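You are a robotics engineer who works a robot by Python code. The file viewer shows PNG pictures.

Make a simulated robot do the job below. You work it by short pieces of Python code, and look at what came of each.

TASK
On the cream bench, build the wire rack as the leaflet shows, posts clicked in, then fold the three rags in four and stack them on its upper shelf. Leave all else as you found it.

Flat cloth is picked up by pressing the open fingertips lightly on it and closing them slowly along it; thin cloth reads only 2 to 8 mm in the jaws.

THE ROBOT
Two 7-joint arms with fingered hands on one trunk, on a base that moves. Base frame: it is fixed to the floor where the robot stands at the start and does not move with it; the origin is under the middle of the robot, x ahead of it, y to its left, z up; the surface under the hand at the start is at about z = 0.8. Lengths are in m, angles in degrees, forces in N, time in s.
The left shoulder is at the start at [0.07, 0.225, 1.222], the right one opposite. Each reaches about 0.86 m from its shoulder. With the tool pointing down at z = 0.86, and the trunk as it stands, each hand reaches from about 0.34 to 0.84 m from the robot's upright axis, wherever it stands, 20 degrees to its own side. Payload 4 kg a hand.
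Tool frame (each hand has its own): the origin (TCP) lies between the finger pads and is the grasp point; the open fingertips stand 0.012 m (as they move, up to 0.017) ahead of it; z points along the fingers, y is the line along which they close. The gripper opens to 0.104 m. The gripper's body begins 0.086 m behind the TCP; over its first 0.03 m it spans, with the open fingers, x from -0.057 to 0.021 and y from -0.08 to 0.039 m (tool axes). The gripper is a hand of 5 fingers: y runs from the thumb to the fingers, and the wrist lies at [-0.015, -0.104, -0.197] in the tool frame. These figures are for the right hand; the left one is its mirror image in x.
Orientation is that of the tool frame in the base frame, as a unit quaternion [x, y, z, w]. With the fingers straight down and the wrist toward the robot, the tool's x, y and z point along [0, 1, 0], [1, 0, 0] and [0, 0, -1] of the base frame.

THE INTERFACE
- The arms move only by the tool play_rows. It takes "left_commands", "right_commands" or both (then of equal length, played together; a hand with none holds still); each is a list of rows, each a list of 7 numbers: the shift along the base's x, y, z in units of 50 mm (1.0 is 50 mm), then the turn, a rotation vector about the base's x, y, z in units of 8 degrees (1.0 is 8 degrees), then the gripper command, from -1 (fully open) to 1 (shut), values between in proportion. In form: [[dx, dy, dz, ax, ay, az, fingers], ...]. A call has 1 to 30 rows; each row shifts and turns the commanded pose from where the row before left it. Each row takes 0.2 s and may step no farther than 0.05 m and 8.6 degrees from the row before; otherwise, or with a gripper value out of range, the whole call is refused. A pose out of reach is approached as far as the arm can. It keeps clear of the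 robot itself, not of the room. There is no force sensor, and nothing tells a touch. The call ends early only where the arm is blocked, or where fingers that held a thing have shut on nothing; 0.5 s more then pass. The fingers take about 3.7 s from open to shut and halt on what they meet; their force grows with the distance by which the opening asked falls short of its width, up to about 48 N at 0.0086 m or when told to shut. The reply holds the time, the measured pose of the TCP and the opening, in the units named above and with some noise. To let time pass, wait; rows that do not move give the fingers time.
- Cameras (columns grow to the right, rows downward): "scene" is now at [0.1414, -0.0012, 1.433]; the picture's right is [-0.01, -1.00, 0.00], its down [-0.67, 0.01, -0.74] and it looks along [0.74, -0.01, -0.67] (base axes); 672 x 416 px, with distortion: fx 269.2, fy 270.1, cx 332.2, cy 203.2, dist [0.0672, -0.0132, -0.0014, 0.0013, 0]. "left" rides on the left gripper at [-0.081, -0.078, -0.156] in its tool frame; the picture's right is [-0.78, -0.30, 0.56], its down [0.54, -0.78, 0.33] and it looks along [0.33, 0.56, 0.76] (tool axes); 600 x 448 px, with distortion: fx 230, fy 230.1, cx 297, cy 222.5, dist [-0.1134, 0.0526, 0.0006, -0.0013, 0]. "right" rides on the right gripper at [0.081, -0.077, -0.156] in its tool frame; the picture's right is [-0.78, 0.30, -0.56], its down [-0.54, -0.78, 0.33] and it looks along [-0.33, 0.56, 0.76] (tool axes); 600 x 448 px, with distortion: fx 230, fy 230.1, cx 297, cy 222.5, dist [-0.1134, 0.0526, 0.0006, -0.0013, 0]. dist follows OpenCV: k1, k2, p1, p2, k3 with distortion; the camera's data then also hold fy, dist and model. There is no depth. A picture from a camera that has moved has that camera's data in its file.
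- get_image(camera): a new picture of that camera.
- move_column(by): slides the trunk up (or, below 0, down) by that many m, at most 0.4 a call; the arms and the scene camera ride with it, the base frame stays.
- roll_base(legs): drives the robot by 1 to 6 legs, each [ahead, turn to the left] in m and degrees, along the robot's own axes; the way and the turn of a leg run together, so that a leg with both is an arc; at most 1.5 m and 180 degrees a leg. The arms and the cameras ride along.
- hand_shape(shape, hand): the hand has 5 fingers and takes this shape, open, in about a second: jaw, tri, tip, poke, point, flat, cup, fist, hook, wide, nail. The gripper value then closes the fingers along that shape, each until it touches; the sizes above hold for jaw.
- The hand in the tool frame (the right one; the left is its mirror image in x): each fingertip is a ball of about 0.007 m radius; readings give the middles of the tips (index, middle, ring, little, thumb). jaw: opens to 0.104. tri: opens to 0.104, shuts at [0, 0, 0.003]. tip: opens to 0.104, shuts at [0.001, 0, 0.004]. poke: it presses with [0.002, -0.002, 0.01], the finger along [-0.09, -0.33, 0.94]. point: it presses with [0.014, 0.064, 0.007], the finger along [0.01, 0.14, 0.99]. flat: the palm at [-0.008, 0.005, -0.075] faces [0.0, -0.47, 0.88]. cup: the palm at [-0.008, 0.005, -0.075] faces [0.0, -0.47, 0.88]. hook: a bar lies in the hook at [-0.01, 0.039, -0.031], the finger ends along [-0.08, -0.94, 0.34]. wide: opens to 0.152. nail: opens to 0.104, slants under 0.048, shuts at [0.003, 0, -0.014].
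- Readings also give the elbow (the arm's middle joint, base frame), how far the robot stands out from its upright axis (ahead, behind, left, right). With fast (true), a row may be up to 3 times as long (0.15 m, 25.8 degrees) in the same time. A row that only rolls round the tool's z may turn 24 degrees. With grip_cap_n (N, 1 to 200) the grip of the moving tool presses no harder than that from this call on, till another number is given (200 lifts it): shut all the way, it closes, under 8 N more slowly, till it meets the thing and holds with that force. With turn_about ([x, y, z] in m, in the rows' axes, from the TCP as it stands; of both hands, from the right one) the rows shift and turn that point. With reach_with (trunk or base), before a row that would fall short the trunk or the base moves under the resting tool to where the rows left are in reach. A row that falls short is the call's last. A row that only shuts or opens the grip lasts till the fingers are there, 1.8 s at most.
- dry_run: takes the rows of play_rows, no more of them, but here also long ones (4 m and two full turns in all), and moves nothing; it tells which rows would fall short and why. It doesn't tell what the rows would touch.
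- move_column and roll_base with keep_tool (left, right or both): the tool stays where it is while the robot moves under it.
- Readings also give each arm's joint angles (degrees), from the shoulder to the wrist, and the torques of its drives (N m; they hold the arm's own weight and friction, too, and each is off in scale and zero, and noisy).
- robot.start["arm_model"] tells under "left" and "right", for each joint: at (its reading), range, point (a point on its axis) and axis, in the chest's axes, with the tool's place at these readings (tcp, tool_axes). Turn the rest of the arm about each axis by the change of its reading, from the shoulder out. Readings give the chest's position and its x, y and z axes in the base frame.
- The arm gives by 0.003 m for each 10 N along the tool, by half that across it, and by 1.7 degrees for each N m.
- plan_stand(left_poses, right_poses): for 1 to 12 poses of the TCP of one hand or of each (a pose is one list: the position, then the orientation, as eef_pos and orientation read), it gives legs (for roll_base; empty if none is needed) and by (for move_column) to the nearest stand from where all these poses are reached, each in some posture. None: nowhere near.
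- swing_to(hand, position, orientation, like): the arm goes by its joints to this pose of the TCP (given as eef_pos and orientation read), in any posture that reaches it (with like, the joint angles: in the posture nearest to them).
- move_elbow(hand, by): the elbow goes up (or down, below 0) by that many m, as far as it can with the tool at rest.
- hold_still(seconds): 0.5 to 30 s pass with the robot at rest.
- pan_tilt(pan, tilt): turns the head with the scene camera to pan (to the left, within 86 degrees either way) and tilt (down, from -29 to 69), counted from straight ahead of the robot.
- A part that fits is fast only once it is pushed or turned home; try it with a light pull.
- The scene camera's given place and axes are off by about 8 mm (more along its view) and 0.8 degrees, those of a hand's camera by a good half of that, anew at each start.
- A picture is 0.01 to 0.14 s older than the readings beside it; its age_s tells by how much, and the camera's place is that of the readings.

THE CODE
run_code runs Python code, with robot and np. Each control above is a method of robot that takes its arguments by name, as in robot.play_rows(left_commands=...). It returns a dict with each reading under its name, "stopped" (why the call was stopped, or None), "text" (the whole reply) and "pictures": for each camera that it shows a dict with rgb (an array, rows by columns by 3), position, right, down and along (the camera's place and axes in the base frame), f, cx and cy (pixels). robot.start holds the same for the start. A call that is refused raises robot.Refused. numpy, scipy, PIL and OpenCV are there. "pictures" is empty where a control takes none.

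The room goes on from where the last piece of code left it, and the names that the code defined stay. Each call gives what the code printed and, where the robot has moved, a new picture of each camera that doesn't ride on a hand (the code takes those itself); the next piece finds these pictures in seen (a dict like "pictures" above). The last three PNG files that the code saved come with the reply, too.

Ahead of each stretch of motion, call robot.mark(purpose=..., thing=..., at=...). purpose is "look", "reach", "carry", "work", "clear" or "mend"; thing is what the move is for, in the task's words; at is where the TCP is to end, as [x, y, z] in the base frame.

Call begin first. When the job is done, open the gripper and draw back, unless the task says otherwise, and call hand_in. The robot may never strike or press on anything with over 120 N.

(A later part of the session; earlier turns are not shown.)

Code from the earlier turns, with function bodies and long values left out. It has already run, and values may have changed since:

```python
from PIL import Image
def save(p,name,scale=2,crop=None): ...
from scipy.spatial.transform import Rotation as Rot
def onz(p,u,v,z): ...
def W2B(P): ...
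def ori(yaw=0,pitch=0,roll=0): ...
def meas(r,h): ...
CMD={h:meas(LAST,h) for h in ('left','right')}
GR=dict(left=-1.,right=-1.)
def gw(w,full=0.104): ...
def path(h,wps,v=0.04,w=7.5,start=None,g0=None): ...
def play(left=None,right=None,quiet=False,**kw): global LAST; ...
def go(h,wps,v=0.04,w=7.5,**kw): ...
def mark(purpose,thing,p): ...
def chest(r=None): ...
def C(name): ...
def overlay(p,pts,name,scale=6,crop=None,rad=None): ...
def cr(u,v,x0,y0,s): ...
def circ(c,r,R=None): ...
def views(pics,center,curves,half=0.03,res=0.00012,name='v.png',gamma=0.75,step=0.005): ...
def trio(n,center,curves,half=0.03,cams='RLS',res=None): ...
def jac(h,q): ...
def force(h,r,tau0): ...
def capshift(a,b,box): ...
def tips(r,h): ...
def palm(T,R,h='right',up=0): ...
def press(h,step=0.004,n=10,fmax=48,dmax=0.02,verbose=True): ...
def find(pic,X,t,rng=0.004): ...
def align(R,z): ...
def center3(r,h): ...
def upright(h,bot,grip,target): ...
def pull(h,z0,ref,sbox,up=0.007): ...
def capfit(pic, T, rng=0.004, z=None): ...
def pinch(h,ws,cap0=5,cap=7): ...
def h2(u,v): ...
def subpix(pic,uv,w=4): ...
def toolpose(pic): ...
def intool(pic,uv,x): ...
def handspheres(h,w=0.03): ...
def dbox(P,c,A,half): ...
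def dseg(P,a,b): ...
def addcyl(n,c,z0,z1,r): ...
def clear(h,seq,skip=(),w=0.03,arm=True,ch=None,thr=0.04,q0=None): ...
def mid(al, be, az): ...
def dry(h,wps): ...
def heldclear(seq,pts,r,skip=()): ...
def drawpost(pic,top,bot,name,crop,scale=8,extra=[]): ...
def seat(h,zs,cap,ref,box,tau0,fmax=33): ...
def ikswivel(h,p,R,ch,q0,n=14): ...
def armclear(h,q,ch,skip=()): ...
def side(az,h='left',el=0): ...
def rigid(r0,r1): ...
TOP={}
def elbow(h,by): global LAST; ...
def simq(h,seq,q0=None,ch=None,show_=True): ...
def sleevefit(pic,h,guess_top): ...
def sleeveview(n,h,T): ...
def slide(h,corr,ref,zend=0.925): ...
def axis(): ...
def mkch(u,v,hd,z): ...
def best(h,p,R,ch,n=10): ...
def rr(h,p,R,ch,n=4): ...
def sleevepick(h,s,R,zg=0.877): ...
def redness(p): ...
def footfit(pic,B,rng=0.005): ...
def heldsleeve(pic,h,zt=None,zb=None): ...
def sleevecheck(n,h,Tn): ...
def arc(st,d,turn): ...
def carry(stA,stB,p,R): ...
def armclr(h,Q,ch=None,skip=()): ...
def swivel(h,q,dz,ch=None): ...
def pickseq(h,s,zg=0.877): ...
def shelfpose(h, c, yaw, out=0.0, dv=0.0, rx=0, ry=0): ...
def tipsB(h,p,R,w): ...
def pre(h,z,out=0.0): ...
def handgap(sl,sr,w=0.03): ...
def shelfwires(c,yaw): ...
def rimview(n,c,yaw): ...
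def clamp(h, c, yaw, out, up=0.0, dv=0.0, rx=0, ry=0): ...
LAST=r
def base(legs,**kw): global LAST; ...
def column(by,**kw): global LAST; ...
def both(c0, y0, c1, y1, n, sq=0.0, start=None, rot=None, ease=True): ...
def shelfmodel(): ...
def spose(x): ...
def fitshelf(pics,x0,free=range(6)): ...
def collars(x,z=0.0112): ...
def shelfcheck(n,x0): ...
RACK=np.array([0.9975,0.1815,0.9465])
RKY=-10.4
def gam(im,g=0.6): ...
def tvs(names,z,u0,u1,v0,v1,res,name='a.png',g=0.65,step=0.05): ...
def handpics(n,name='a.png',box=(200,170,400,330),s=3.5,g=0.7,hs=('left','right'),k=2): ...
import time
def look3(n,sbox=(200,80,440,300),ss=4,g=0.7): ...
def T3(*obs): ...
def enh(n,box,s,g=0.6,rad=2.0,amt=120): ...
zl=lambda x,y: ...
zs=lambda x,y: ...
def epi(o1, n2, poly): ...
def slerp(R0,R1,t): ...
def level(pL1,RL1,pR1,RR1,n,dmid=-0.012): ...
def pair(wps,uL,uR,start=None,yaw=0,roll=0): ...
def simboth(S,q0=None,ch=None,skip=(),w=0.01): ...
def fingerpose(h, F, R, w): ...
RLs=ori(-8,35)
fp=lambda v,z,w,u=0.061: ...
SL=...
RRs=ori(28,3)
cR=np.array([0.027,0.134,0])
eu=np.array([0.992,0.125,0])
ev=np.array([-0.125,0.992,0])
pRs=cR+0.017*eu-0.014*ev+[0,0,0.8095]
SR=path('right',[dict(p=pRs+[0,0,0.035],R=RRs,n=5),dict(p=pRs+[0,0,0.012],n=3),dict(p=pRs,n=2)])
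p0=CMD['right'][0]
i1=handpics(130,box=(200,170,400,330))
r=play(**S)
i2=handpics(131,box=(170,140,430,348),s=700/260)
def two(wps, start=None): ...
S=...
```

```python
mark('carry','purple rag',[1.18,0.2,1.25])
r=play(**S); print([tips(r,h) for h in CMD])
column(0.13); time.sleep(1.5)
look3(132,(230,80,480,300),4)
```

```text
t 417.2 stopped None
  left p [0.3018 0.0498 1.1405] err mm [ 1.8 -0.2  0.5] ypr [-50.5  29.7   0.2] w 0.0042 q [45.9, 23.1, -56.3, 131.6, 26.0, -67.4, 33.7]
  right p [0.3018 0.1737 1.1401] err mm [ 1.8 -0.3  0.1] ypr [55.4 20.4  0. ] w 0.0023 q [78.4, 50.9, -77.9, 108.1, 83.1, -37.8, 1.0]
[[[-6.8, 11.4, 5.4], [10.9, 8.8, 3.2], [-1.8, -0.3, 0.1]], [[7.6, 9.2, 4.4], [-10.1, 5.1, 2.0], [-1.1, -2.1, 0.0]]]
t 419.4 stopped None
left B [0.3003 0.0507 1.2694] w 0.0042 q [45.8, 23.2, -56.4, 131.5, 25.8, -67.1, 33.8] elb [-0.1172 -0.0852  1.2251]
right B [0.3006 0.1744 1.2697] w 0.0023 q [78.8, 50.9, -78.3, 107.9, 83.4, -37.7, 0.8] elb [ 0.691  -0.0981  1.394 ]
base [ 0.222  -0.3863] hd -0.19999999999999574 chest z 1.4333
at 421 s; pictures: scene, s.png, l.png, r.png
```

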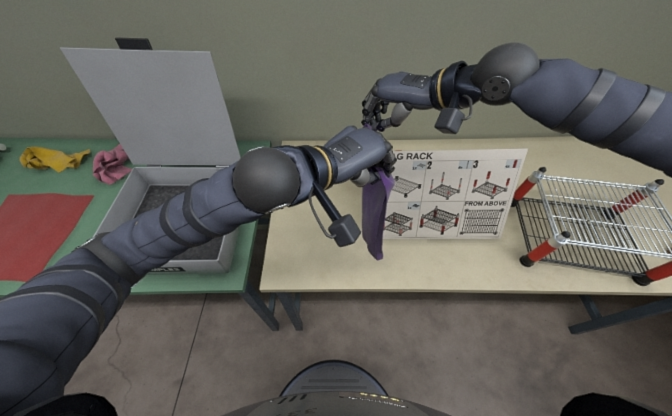

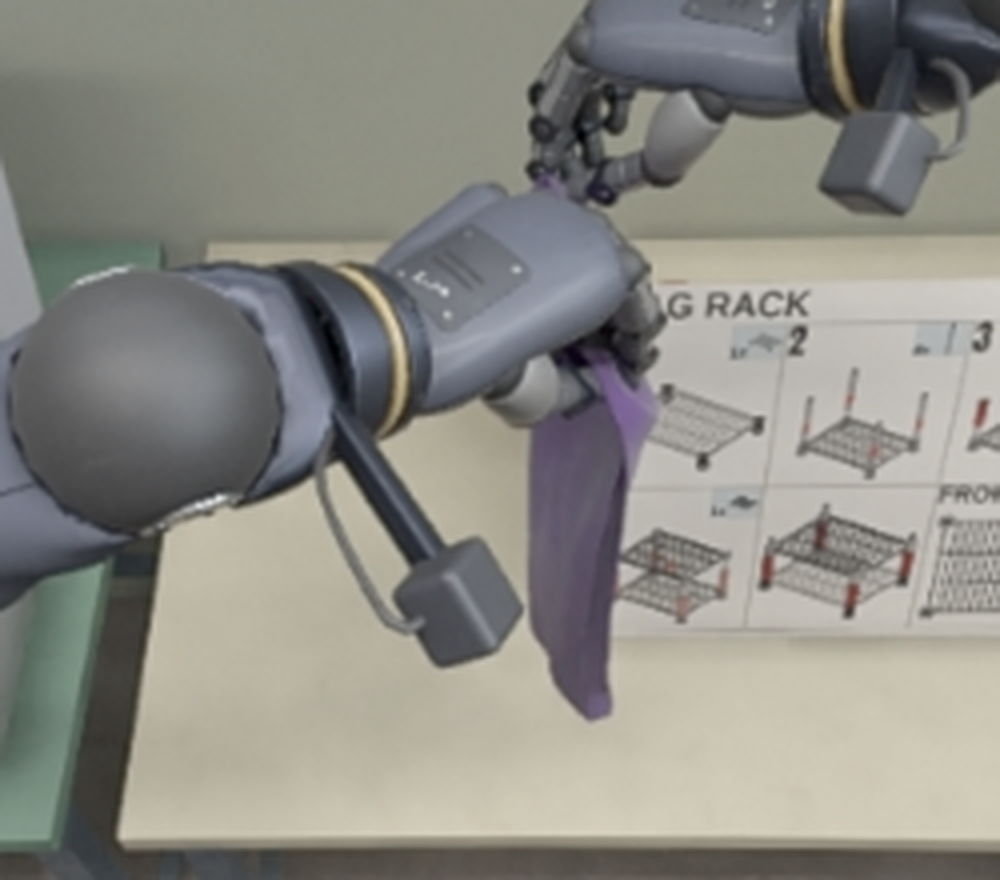

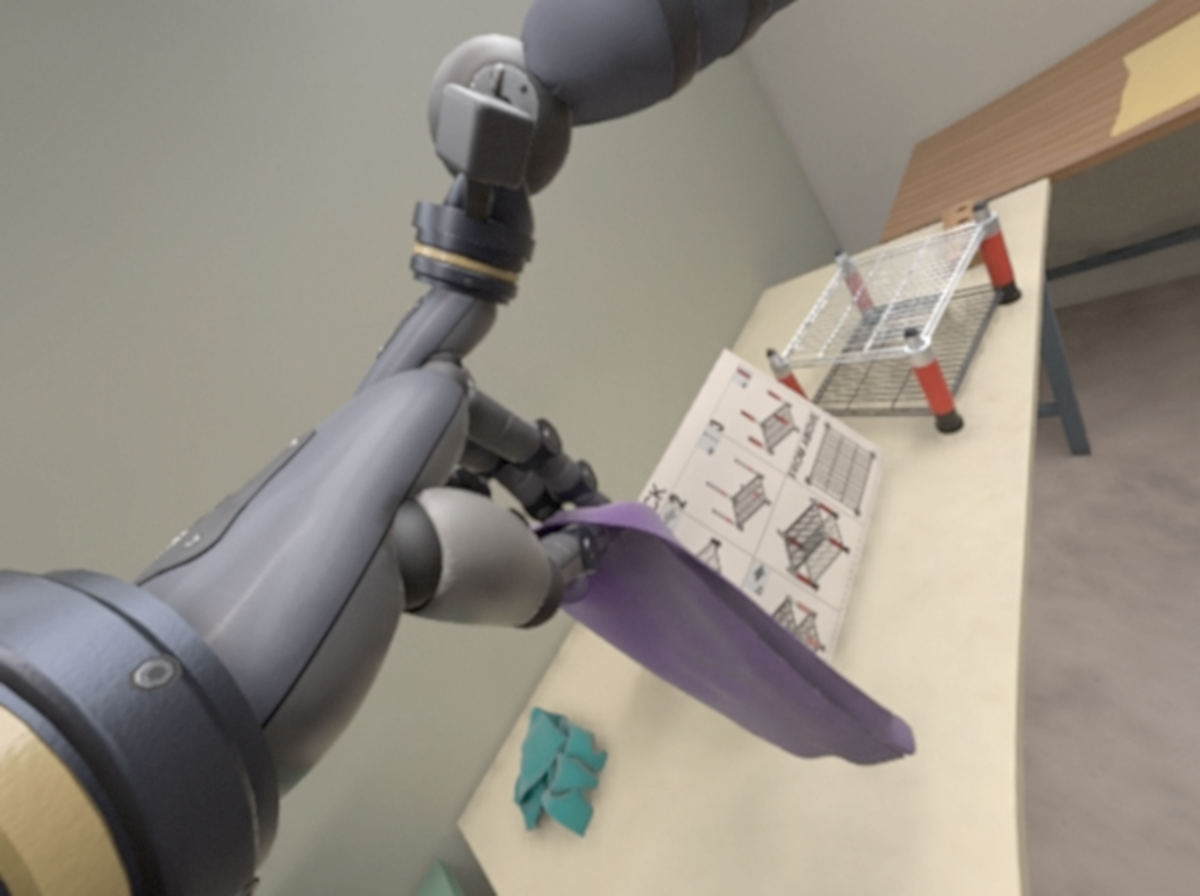

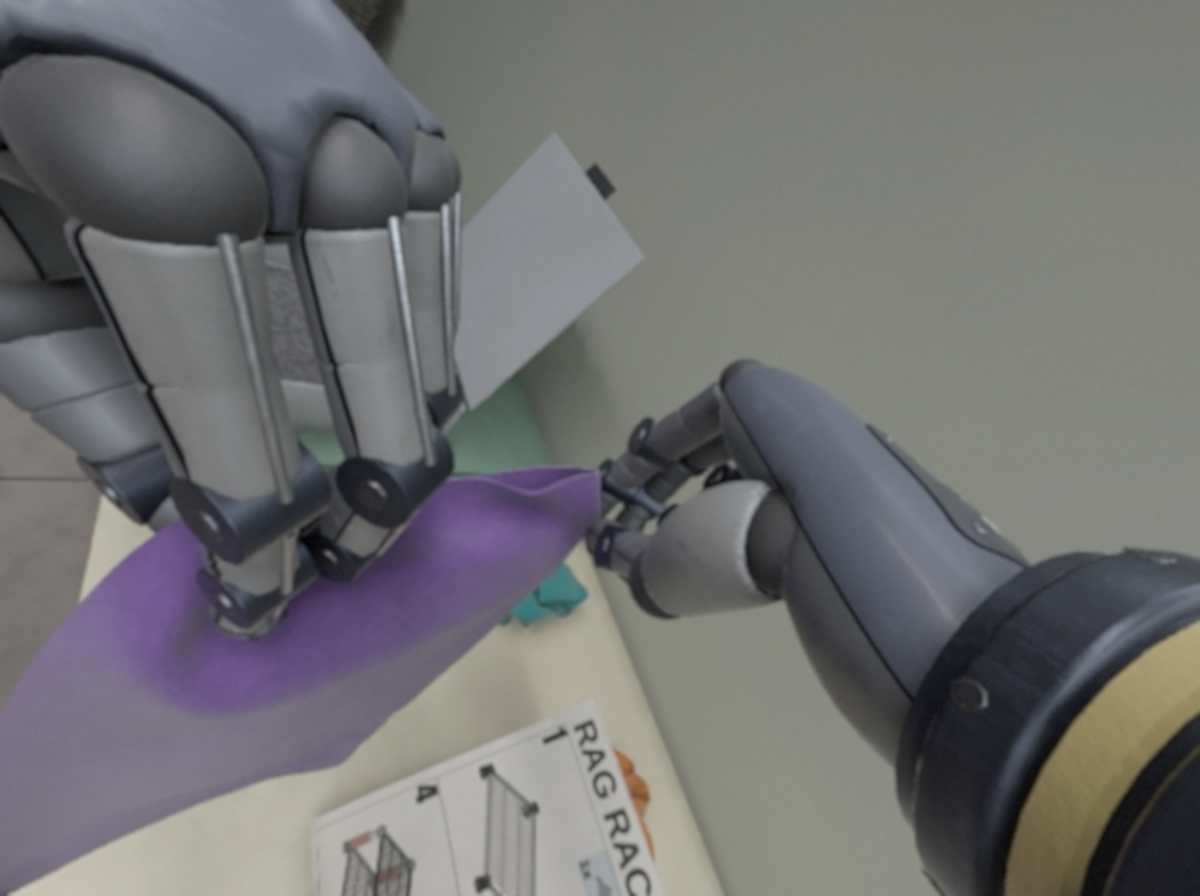

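```python
print('near bottom',T3(('L132',456,374.5),('S132',381.5,258)))
print('far bottom',T3(('L132',405,378),('R132',172,382)), T3(('L132',410,378),('R132',172,382),('S132',365,243)))
st=(*axis(),LAST['chest position'][2]); QK=Rot.from_euler('z',RKY,degrees=True)
def rk(x,y,z): return np.array([RACK[0],RACK[1],0])+QK.apply([x,y,0])+[0,0,z]
stR=(*rk(0.07,-0.52,0)[:2],RKY,st[3]); chR=mkch(*stR); print(stR)
def legs_to(st,stT,last=0.10):
    # turn, straight, final arc of length 'last'
    from scipy.optimize import fsolve
    def end(a):
        s=arc(st,0,a[0]); s=arc(s,a[1],0); return arc(s,last,stT[2]-s[2])
    d=np.array(stT[:2])-st[:2]; a0=np.degrees(np.arctan2(-d[0],d[1]))-st[2]
    a=fsolve(lambda a:np.array(end(a)[:2])-stT[:2],[a0,np.linalg.norm(d)]); return [[0,float(a[0])],[float(a[1]),0],[last,float(stT[2]-st[2]-a[0])]]
LG=legs_to(st,stR,0.08); print(LG)
start={h:carry(st,stR,*CMD[h]) for h in CMD}; print({h:(QK.inv().apply(start[h][0]-[RACK[0],RACK[1],0])).round(3) for h in CMD})
yL,yR=-0.053,0.071
def stackwp(x,z,n,tilt=0,pl=30,pr=20,yl=-50,yr=55):
    T=QK*Rot.from_euler('y',tilt,degrees=True)
    return (rk(x,yL,z),T*ori(yl,pl),rk(x,yR,z),T*ori(yr,pr),n)
print(stackwp(0,1,1,20)[1].apply([0,0,1]),stackwp(0,1,1,0)[1].apply([0,0,1]))
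Sx=two([stackwp(0.18,1.22,3),stackwp(0.06,1.225,4),stackwp(-0.08,1.085,6),stackwp(0.05,0.975,6,20,20,15)],start); simboth(Sx,None,chR);
```

```text
near bottom (array([0.3371, 0.0166, 0.9976]), [[-1.5, -6.1], [-2.4, 1.1]])
far bottom (array([0.3313, 0.2131, 0.7334]), [[-6.5, 1.7], [-5.7, 7.8]]) (array([0.3373, 0.2085, 0.7205]), [[-6.8, 1.9], [-9.5, 12.8], [-1.6, -2.0]])
(np.float64(0.9724800474266458), np.float64(-0.3425935049904999), -10.4, 1.4333)
[[0, -90.07485598076721], [0.6937767600767444, 0], [0.08, 79.87485598076721]]
{'left': array([ 0.145, -0.083,  1.269]), 'right': array([0.144, 0.041, 1.269])}
[ 0.1207  0.3046 -0.9448] [ 0.4347  0.247  -0.866 ]
q end [ 31.  31. -69. 105.  16. -51.  18.] max step 10.0 min margin 13.0 joint 4 err 0.0 elbow [ 0.65 -0.05  1.19]
arm clearance {}
clearance (m,row,sphere of 84): {'rack': (0.0052, 18, 68)} q end 
q end [  65.   20. -116.   62.   55.   22.   33.] max step 11.0 min margin 31.0 joint 3 err 0.0 elbow [ 1.36 -0.05  1.29]
arm clearance {}
clearance (m,row,sphere of 84): {'rack': (0.0003, 18, 68)} q end 
gap 0.036 19 19
at 421 s; pictures: none, as the robot has not moved
```

```python
r=base(LG)
elbow('right',-0.13); time.sleep(1.5)
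look3(133,(200,80,480,320),4)
for k in TOP: print(k,(capfit('S133',TOP[k])-TOP[k]).round(4))
```

```text
t 432.3 stopped None
left B [1.123  0.093  1.2708] w 0.0042 q [45.9, 23.2, -56.3, 131.6, 26.0, -67.2, 33.8] elb [0.689  0.0225 1.226 ]
right B [1.1417 0.2154 1.2704] w 0.0008 q [78.7, 50.8, -78.0, 107.9, 83.5, -37.8, 0.7] elb [ 1.4864 -0.1116  1.393 ]
base [ 0.9779 -0.3276] hd -8.799999999999997 chest z 1.4333
t 433.9 stopped None
  right p [1.1409 0.2159 1.2701] err mm [0. 0. 0.] ypr [46.8 20.4 -0. ] w 0.0008 q [49.3, 37.1, -37.2, 107.9, 70.5, -63.5, -6.9]
elbow [ 1.4316 -0.1086  1.269 ]
FL [ 0.0041 -0.0043  0.    ]
NL [-0.0009  0.0007  0.    ]
FR [-0.0068 -0.0098  0.    ]
NR [-0.0014 -0.0009  0.    ]
at 434 s; pictures: scene, s.png, l.png, r.png
```

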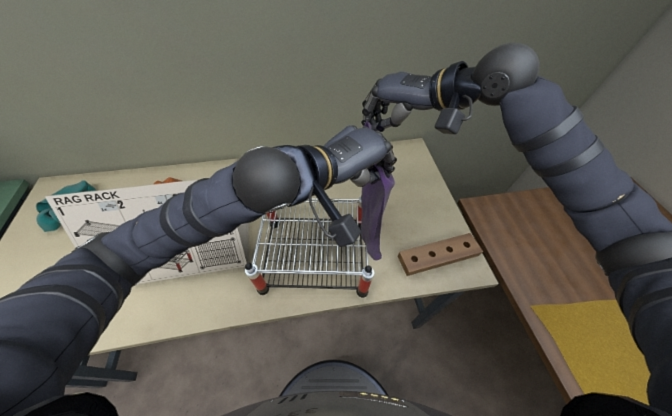

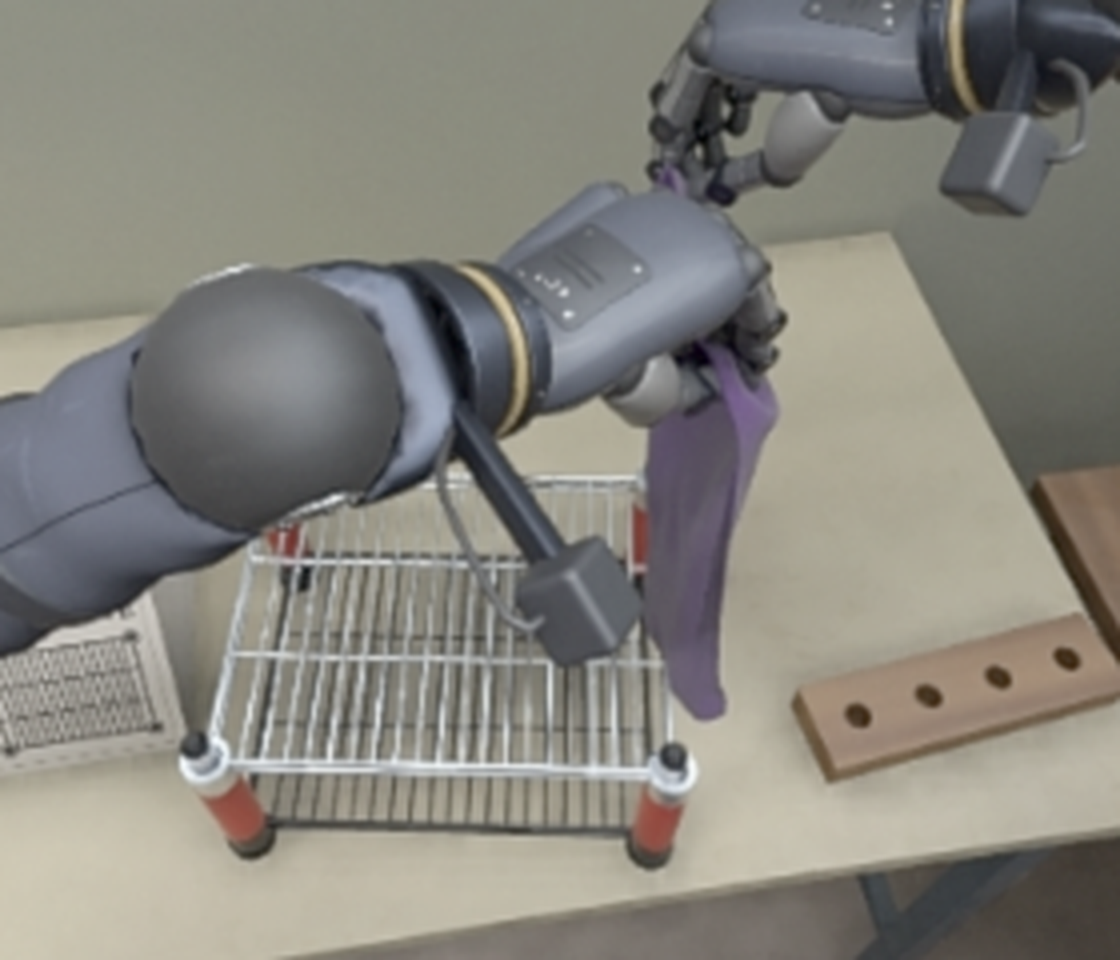

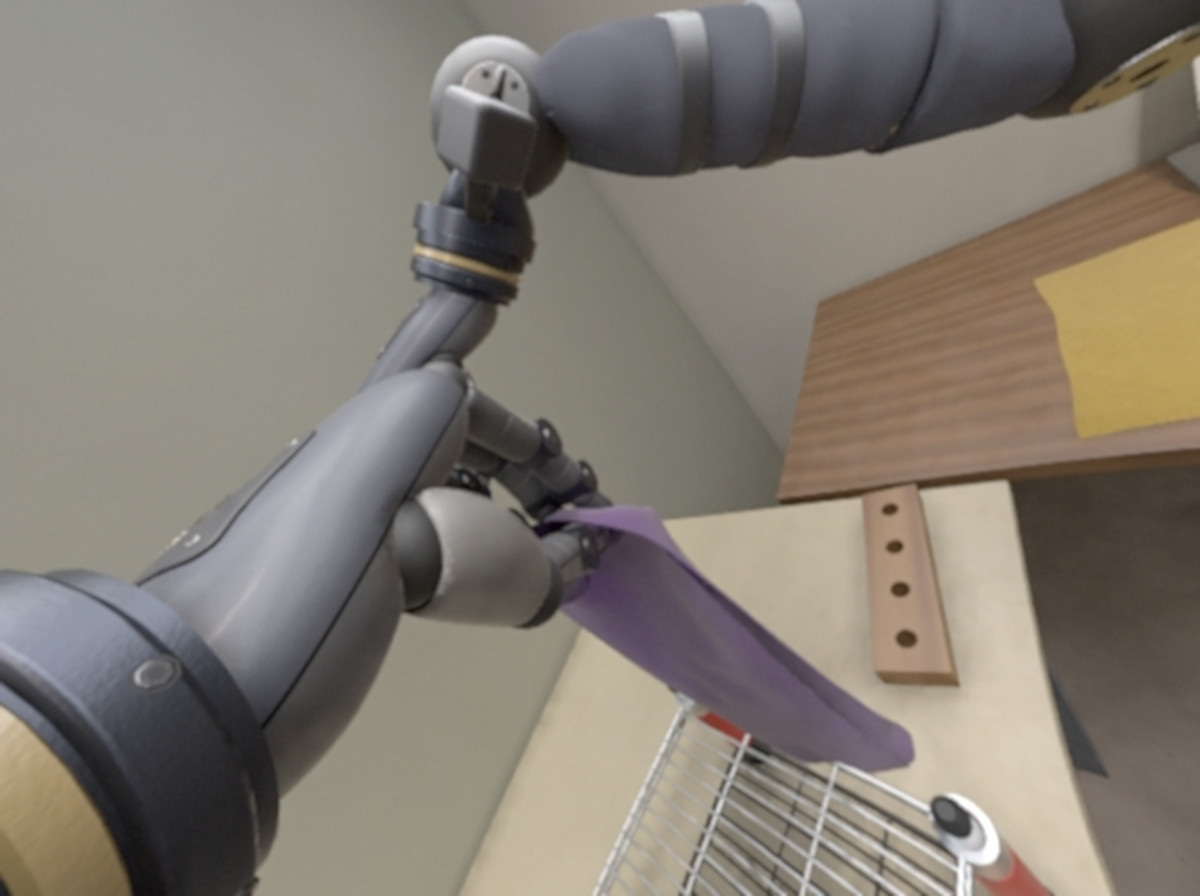

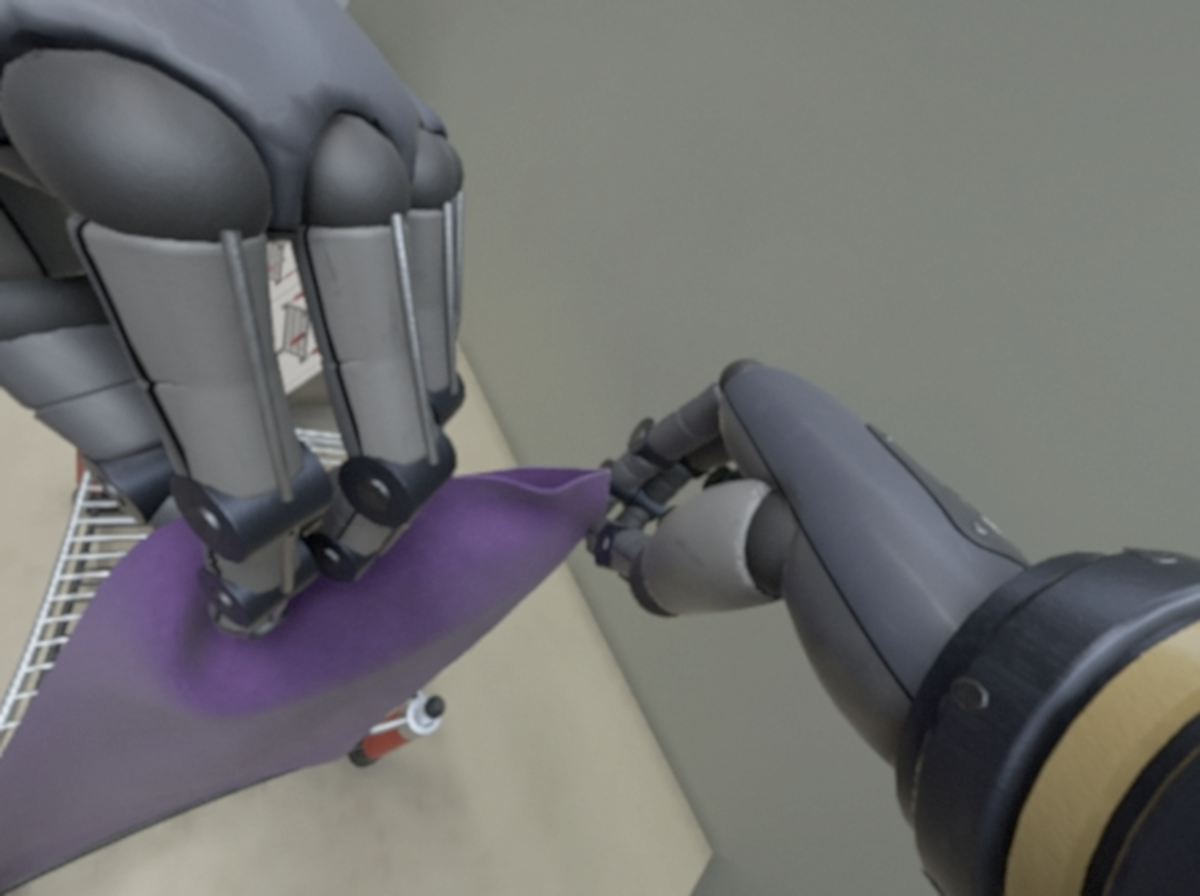

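```python
import inspect
print(CMD, GR)
look3(134)
```

```text
{'left': (array([1.1213, 0.0929, 1.2695]), Rotation.from_matrix(array([[-0.5205,  0.7395,  0.4269],
                            [ 0.8539,  0.4508,  0.2602],
                            [-0.    ,  0.5   , -0.866 ]]))), 'right': (array([1.1409, 0.2159, 1.2701]), Rotation.from_matrix(array([[-0.6843, -0.6834, -0.2542],
                            [-0.7292,  0.6411,  0.2395],
                            [-0.0007,  0.3492, -0.9371]])))} {'left': 1.0, 'right': 1.0}
at 434 s; pictures: s.png, l.png, r.png
```

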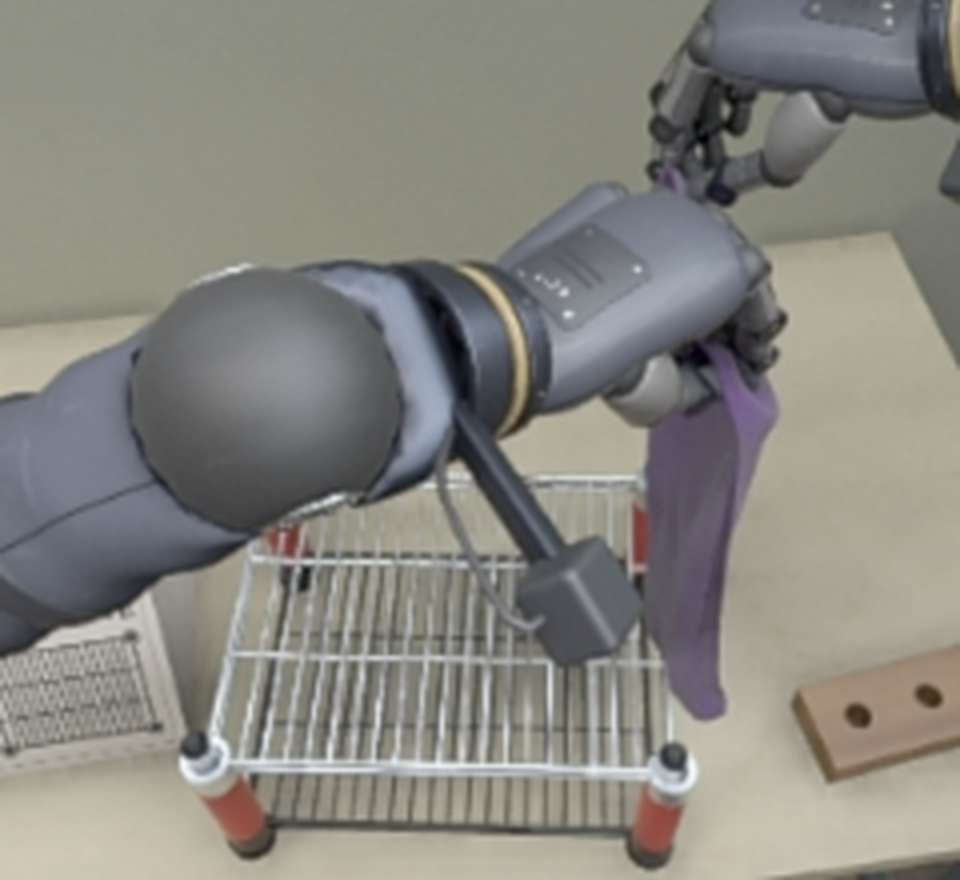

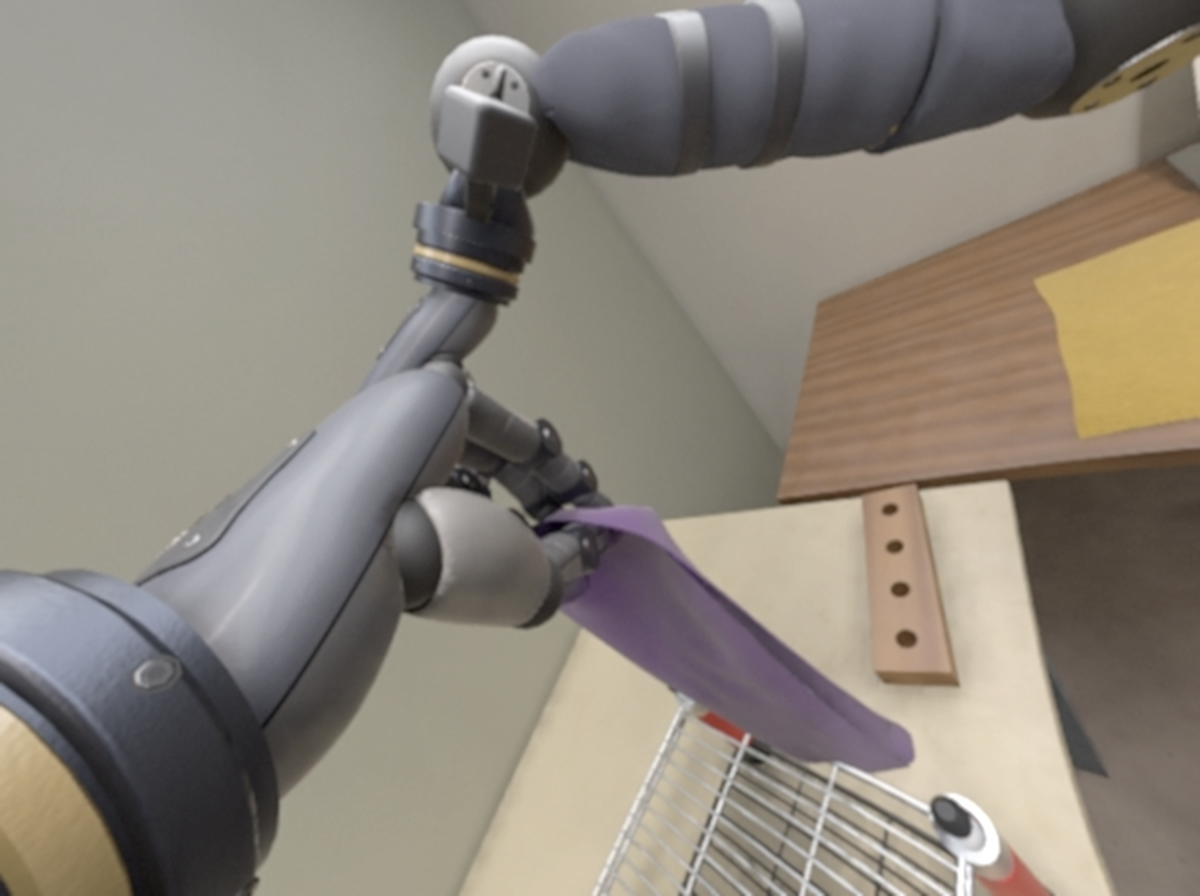

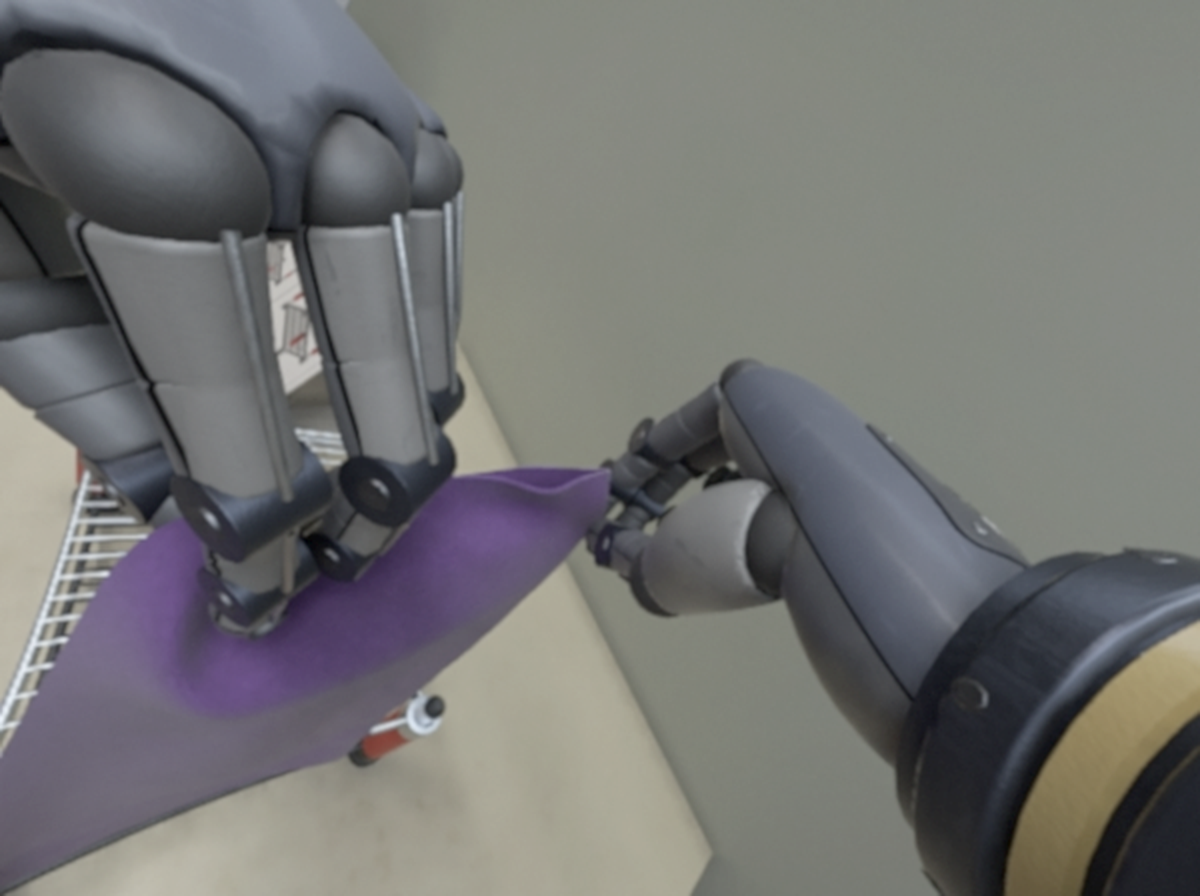

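```python
def torack(p): 
    d=QK.inv().apply(np.array(p)-[RACK[0],RACK[1],0]); return d
for h in CMD: print(h,torack(CMD[h][0]).round(4), torack(meas(LAST,h)[0]).round(4))
print(yL,yR)
yL,yR=-0.048,0.076
W=[stackwp(0.18,1.22,3),stackwp(0.06,1.225,5),stackwp(-0.02,1.16,4),stackwp(-0.08,1.085,4),stackwp(-0.02,1.03,4,10),stackwp(0.05,0.975,4,20)]
S=two(W); Q=simboth(S)
```

```text
left [ 0.1378 -0.0648  1.2695] [ 0.1383 -0.064   1.2708]
right [0.1349 0.0597 1.2701] [0.1349 0.0597 1.2701]
-0.053 0.071
q end [ 22.  32. -63. 106.  11. -39.  13.] max step 6.0 min margin 13.0 joint 4 err 0.0 elbow [ 0.63 -0.08  1.17]
arm clearance {}
clearance (m,row,sphere of 84): {'rack': (0.0033, 23, 68)} q end 
q end [ 24.  15. -37.  65. 104. -33. -74.] max step 16.0 min margin 29.0 joint 2 err 0.0 elbow [ 1.3  -0.16  1.15]
arm clearance {}
clearance (m,row,sphere of 84): {'rack': (-0.0004, 23, 68)} q end 
gap 0.046 24 24
at 434 s; pictures: none, as the robot has not moved
```

```python
mark('carry','purple rag',rk(-0.08,0.014,1.085))
S=two([stackwp(0.175,1.222,3),stackwp(0.075,1.222,4)]); r=play(**S)
look3(135)
```

```text
t 436.3 stopped None
  left p [1.0614 0.1218 1.2236] err mm [-1.2  1.   1.6] ypr [-60.6  30.1   0.2] w 0.0042 q [39.9, 38.3, -54.6, 130.3, 32.8, -50.0, 26.7]
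  right p [1.0823 0.2419 1.2222] err mm [-2.6 -0.8  0.2] ypr [44.6 19.8  0.1] w 0.0 q [47.7, 27.9, -43.2, 102.8, 58.0, -59.8, -2.7]
at 437 s; pictures: scene, s.png, l.png, r.png
```

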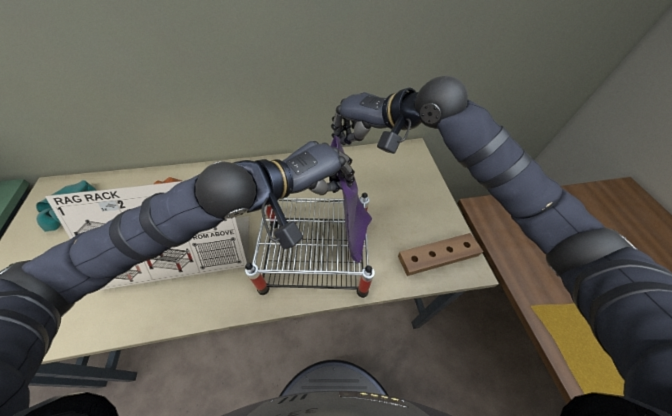

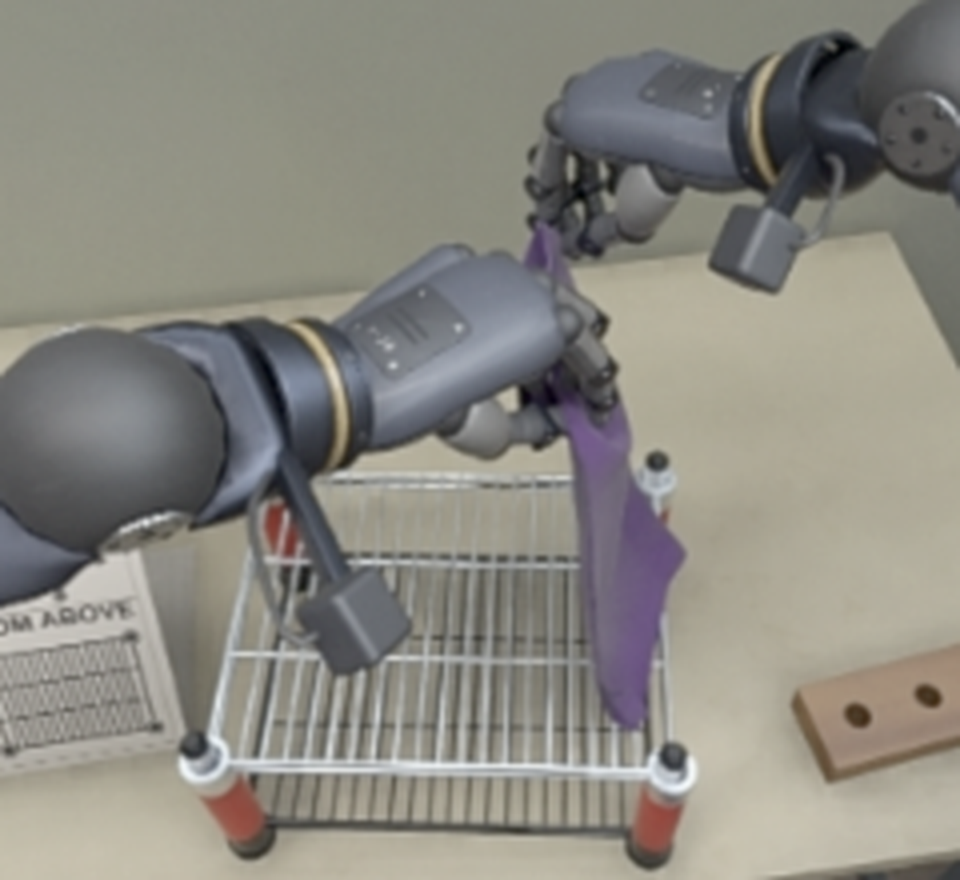

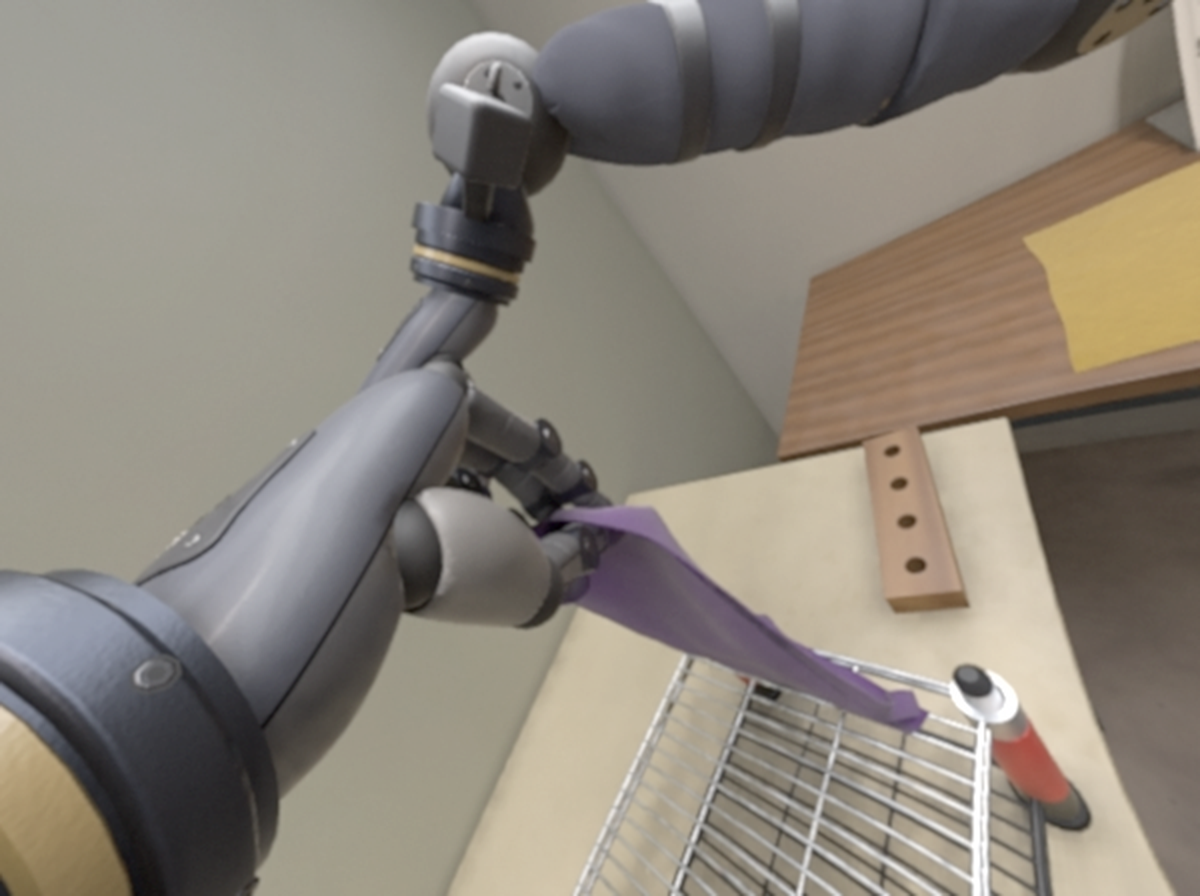

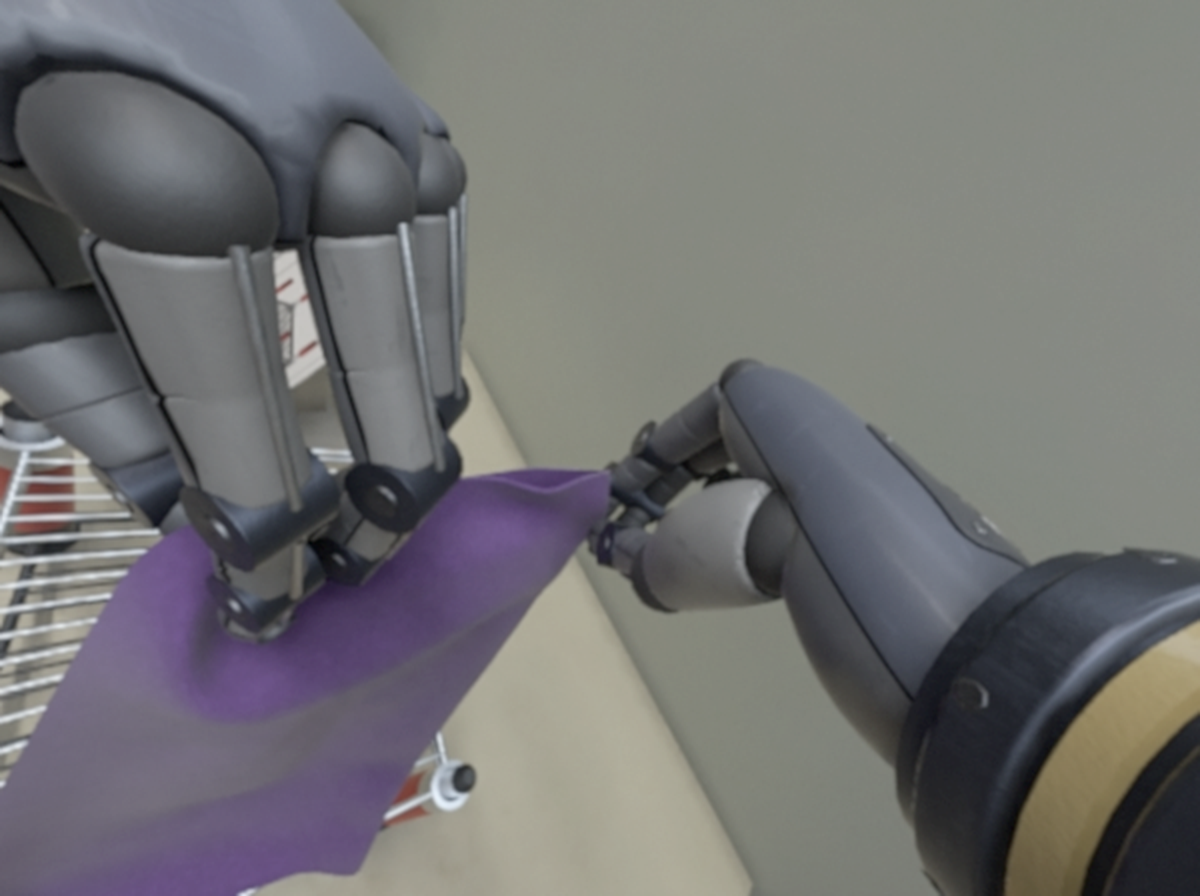

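```python
enh('L135',(400,300,500,390),9)
import shutil; shutil.copy('a.png','b.png') if False else None
save(gam(C('S135')['rgb'],0.7),'c.png',10,(325,190,395,275))
```

```text
at 437 s; pictures: c.png
```

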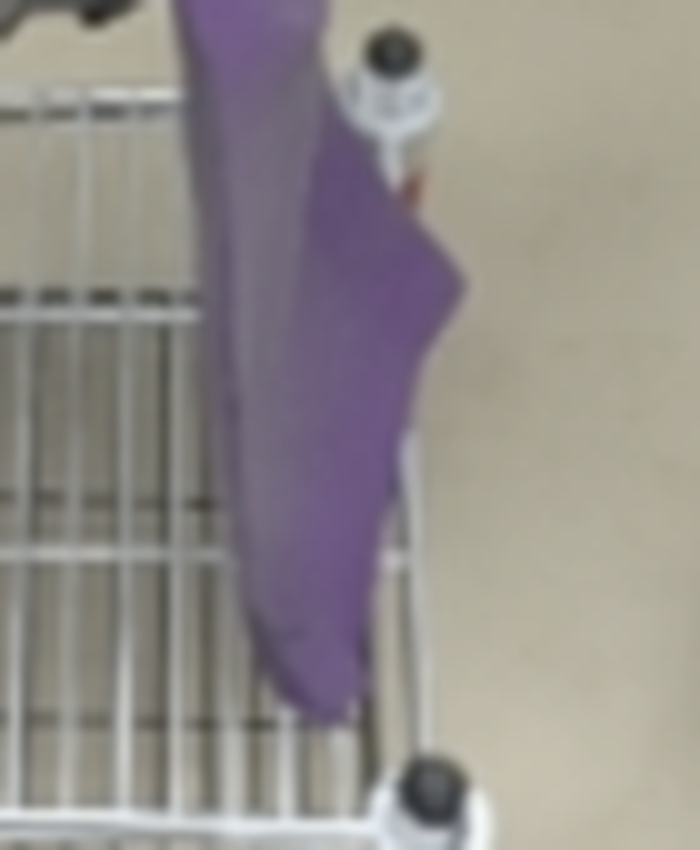

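```python
Image.fromarray(enh('L135',(390,300,490,390),9)).save('a.png')
for nm,(u,v) in dict(far=(325+46.7,190+28.5),near=(325+33,190+72)).items():
    print(nm,[torack(W2B(onz(C('S135'),u,v,z))).round(3) for z in (0.96,0.98)])
print(torack(T3(('S135',358,262),('L135',461,359))[0]),T3(('S135',358,262),('L135',461,359))[1])
print(torack(T3(('S135',371.7,218.5),('R135',179,437))[0]),T3(('S135',371.7,218.5),('R135',179,437))[1])
```

```text
far [array([0.172, 0.045, 0.96 ]), array([0.169, 0.032, 0.98 ])]
near [array([ 0.128, -0.09 ,  0.96 ]), array([ 0.126, -0.098,  0.98 ])]
[ 0.1296 -0.081   0.9371] [[-0.1, 0.3], [-0.6, -0.5]]
[0.1719 0.0475 0.9557] [[-0.1, -0.0], [-0.0, 0.4]]
at 437 s; pictures: a.png
```

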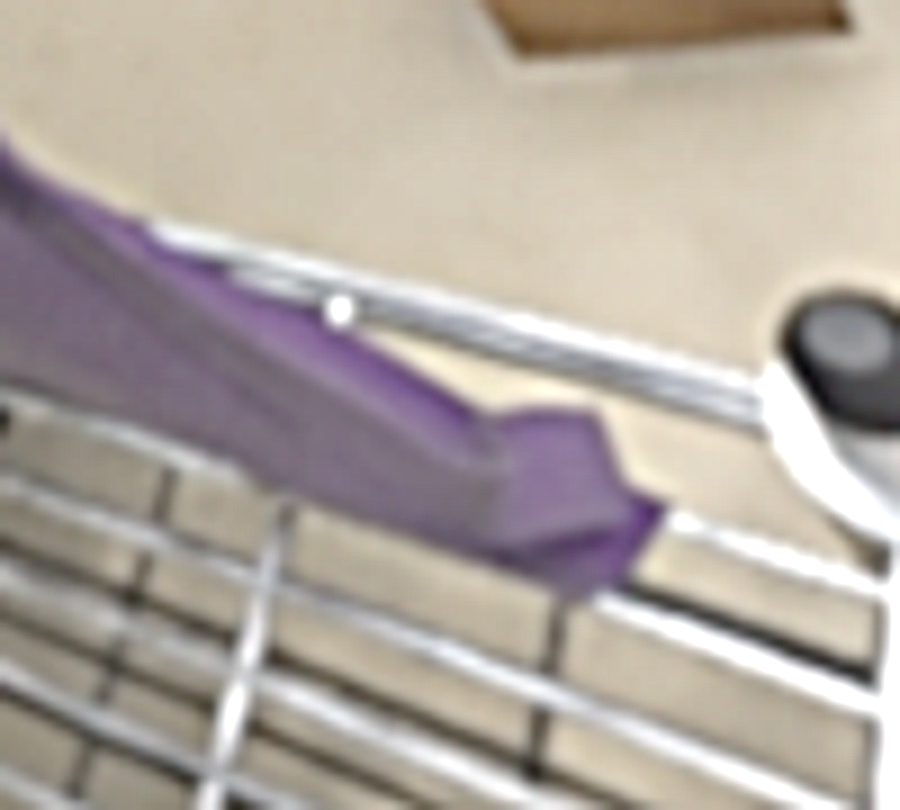

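```python
def swp(x,z,n,tilt=0,dzr=0,dxr=0,dy=0,pl=30,pr=20,yl=-50,yr=55):
    T=QK*Rot.from_euler('y',tilt,degrees=True)
    return (rk(x,yL+dy,z),T*ori(yl,pl),rk(x+dxr,yR+dy,z+dzr),T*ori(yr,pr),n)
S=two([swp(0.0,1.214,4,dzr=0.012,dy=0.006),swp(-0.05,1.16,3,dzr=0.010,dy=0.006),swp(-0.085,1.10,3,dzr=0.008,dy=0.006)]); Q=simboth(S)
r=play(**S); look3(136,(240,120,400,300),5)
```

```text
q end [ 37.  67. -71. 117.  56.  -6.   2.] max step 7.0 min margin 13.0 joint 4 err 0.0 elbow [ 0.49 -0.08  1.32]
arm clearance {}
clearance (m,row,sphere of 84): {} q end 
q end [ 45.   5. -55.  80.  39. -45.  -0.] max step 4.0 min margin 28.0 joint 2 err 0.0 elbow [ 1.26 -0.06  1.21]
arm clearance {}
clearance (m,row,sphere of 84): {} q end 
gap 0.047 10 10
t 439.3 stopped None
  left p [0.9056 0.1572 1.1013] err mm [-0.7  1.6  1.3] ypr [-60.6  30.1   0.2] w 0.0042 q [36.7, 66.9, -69.8, 117.1, 61.3, -6.2, -3.2]
  right p [0.9279 0.2769 1.1071] err mm [-0.8 -0.6 -0.9] ypr [44.6 19.8  0.1] w 0.0 q [44.5, 5.2, -54.9, 79.5, 38.8, -45.5, 0.0]
at 440 s; pictures: scene, s.png, l.png, r.png
```

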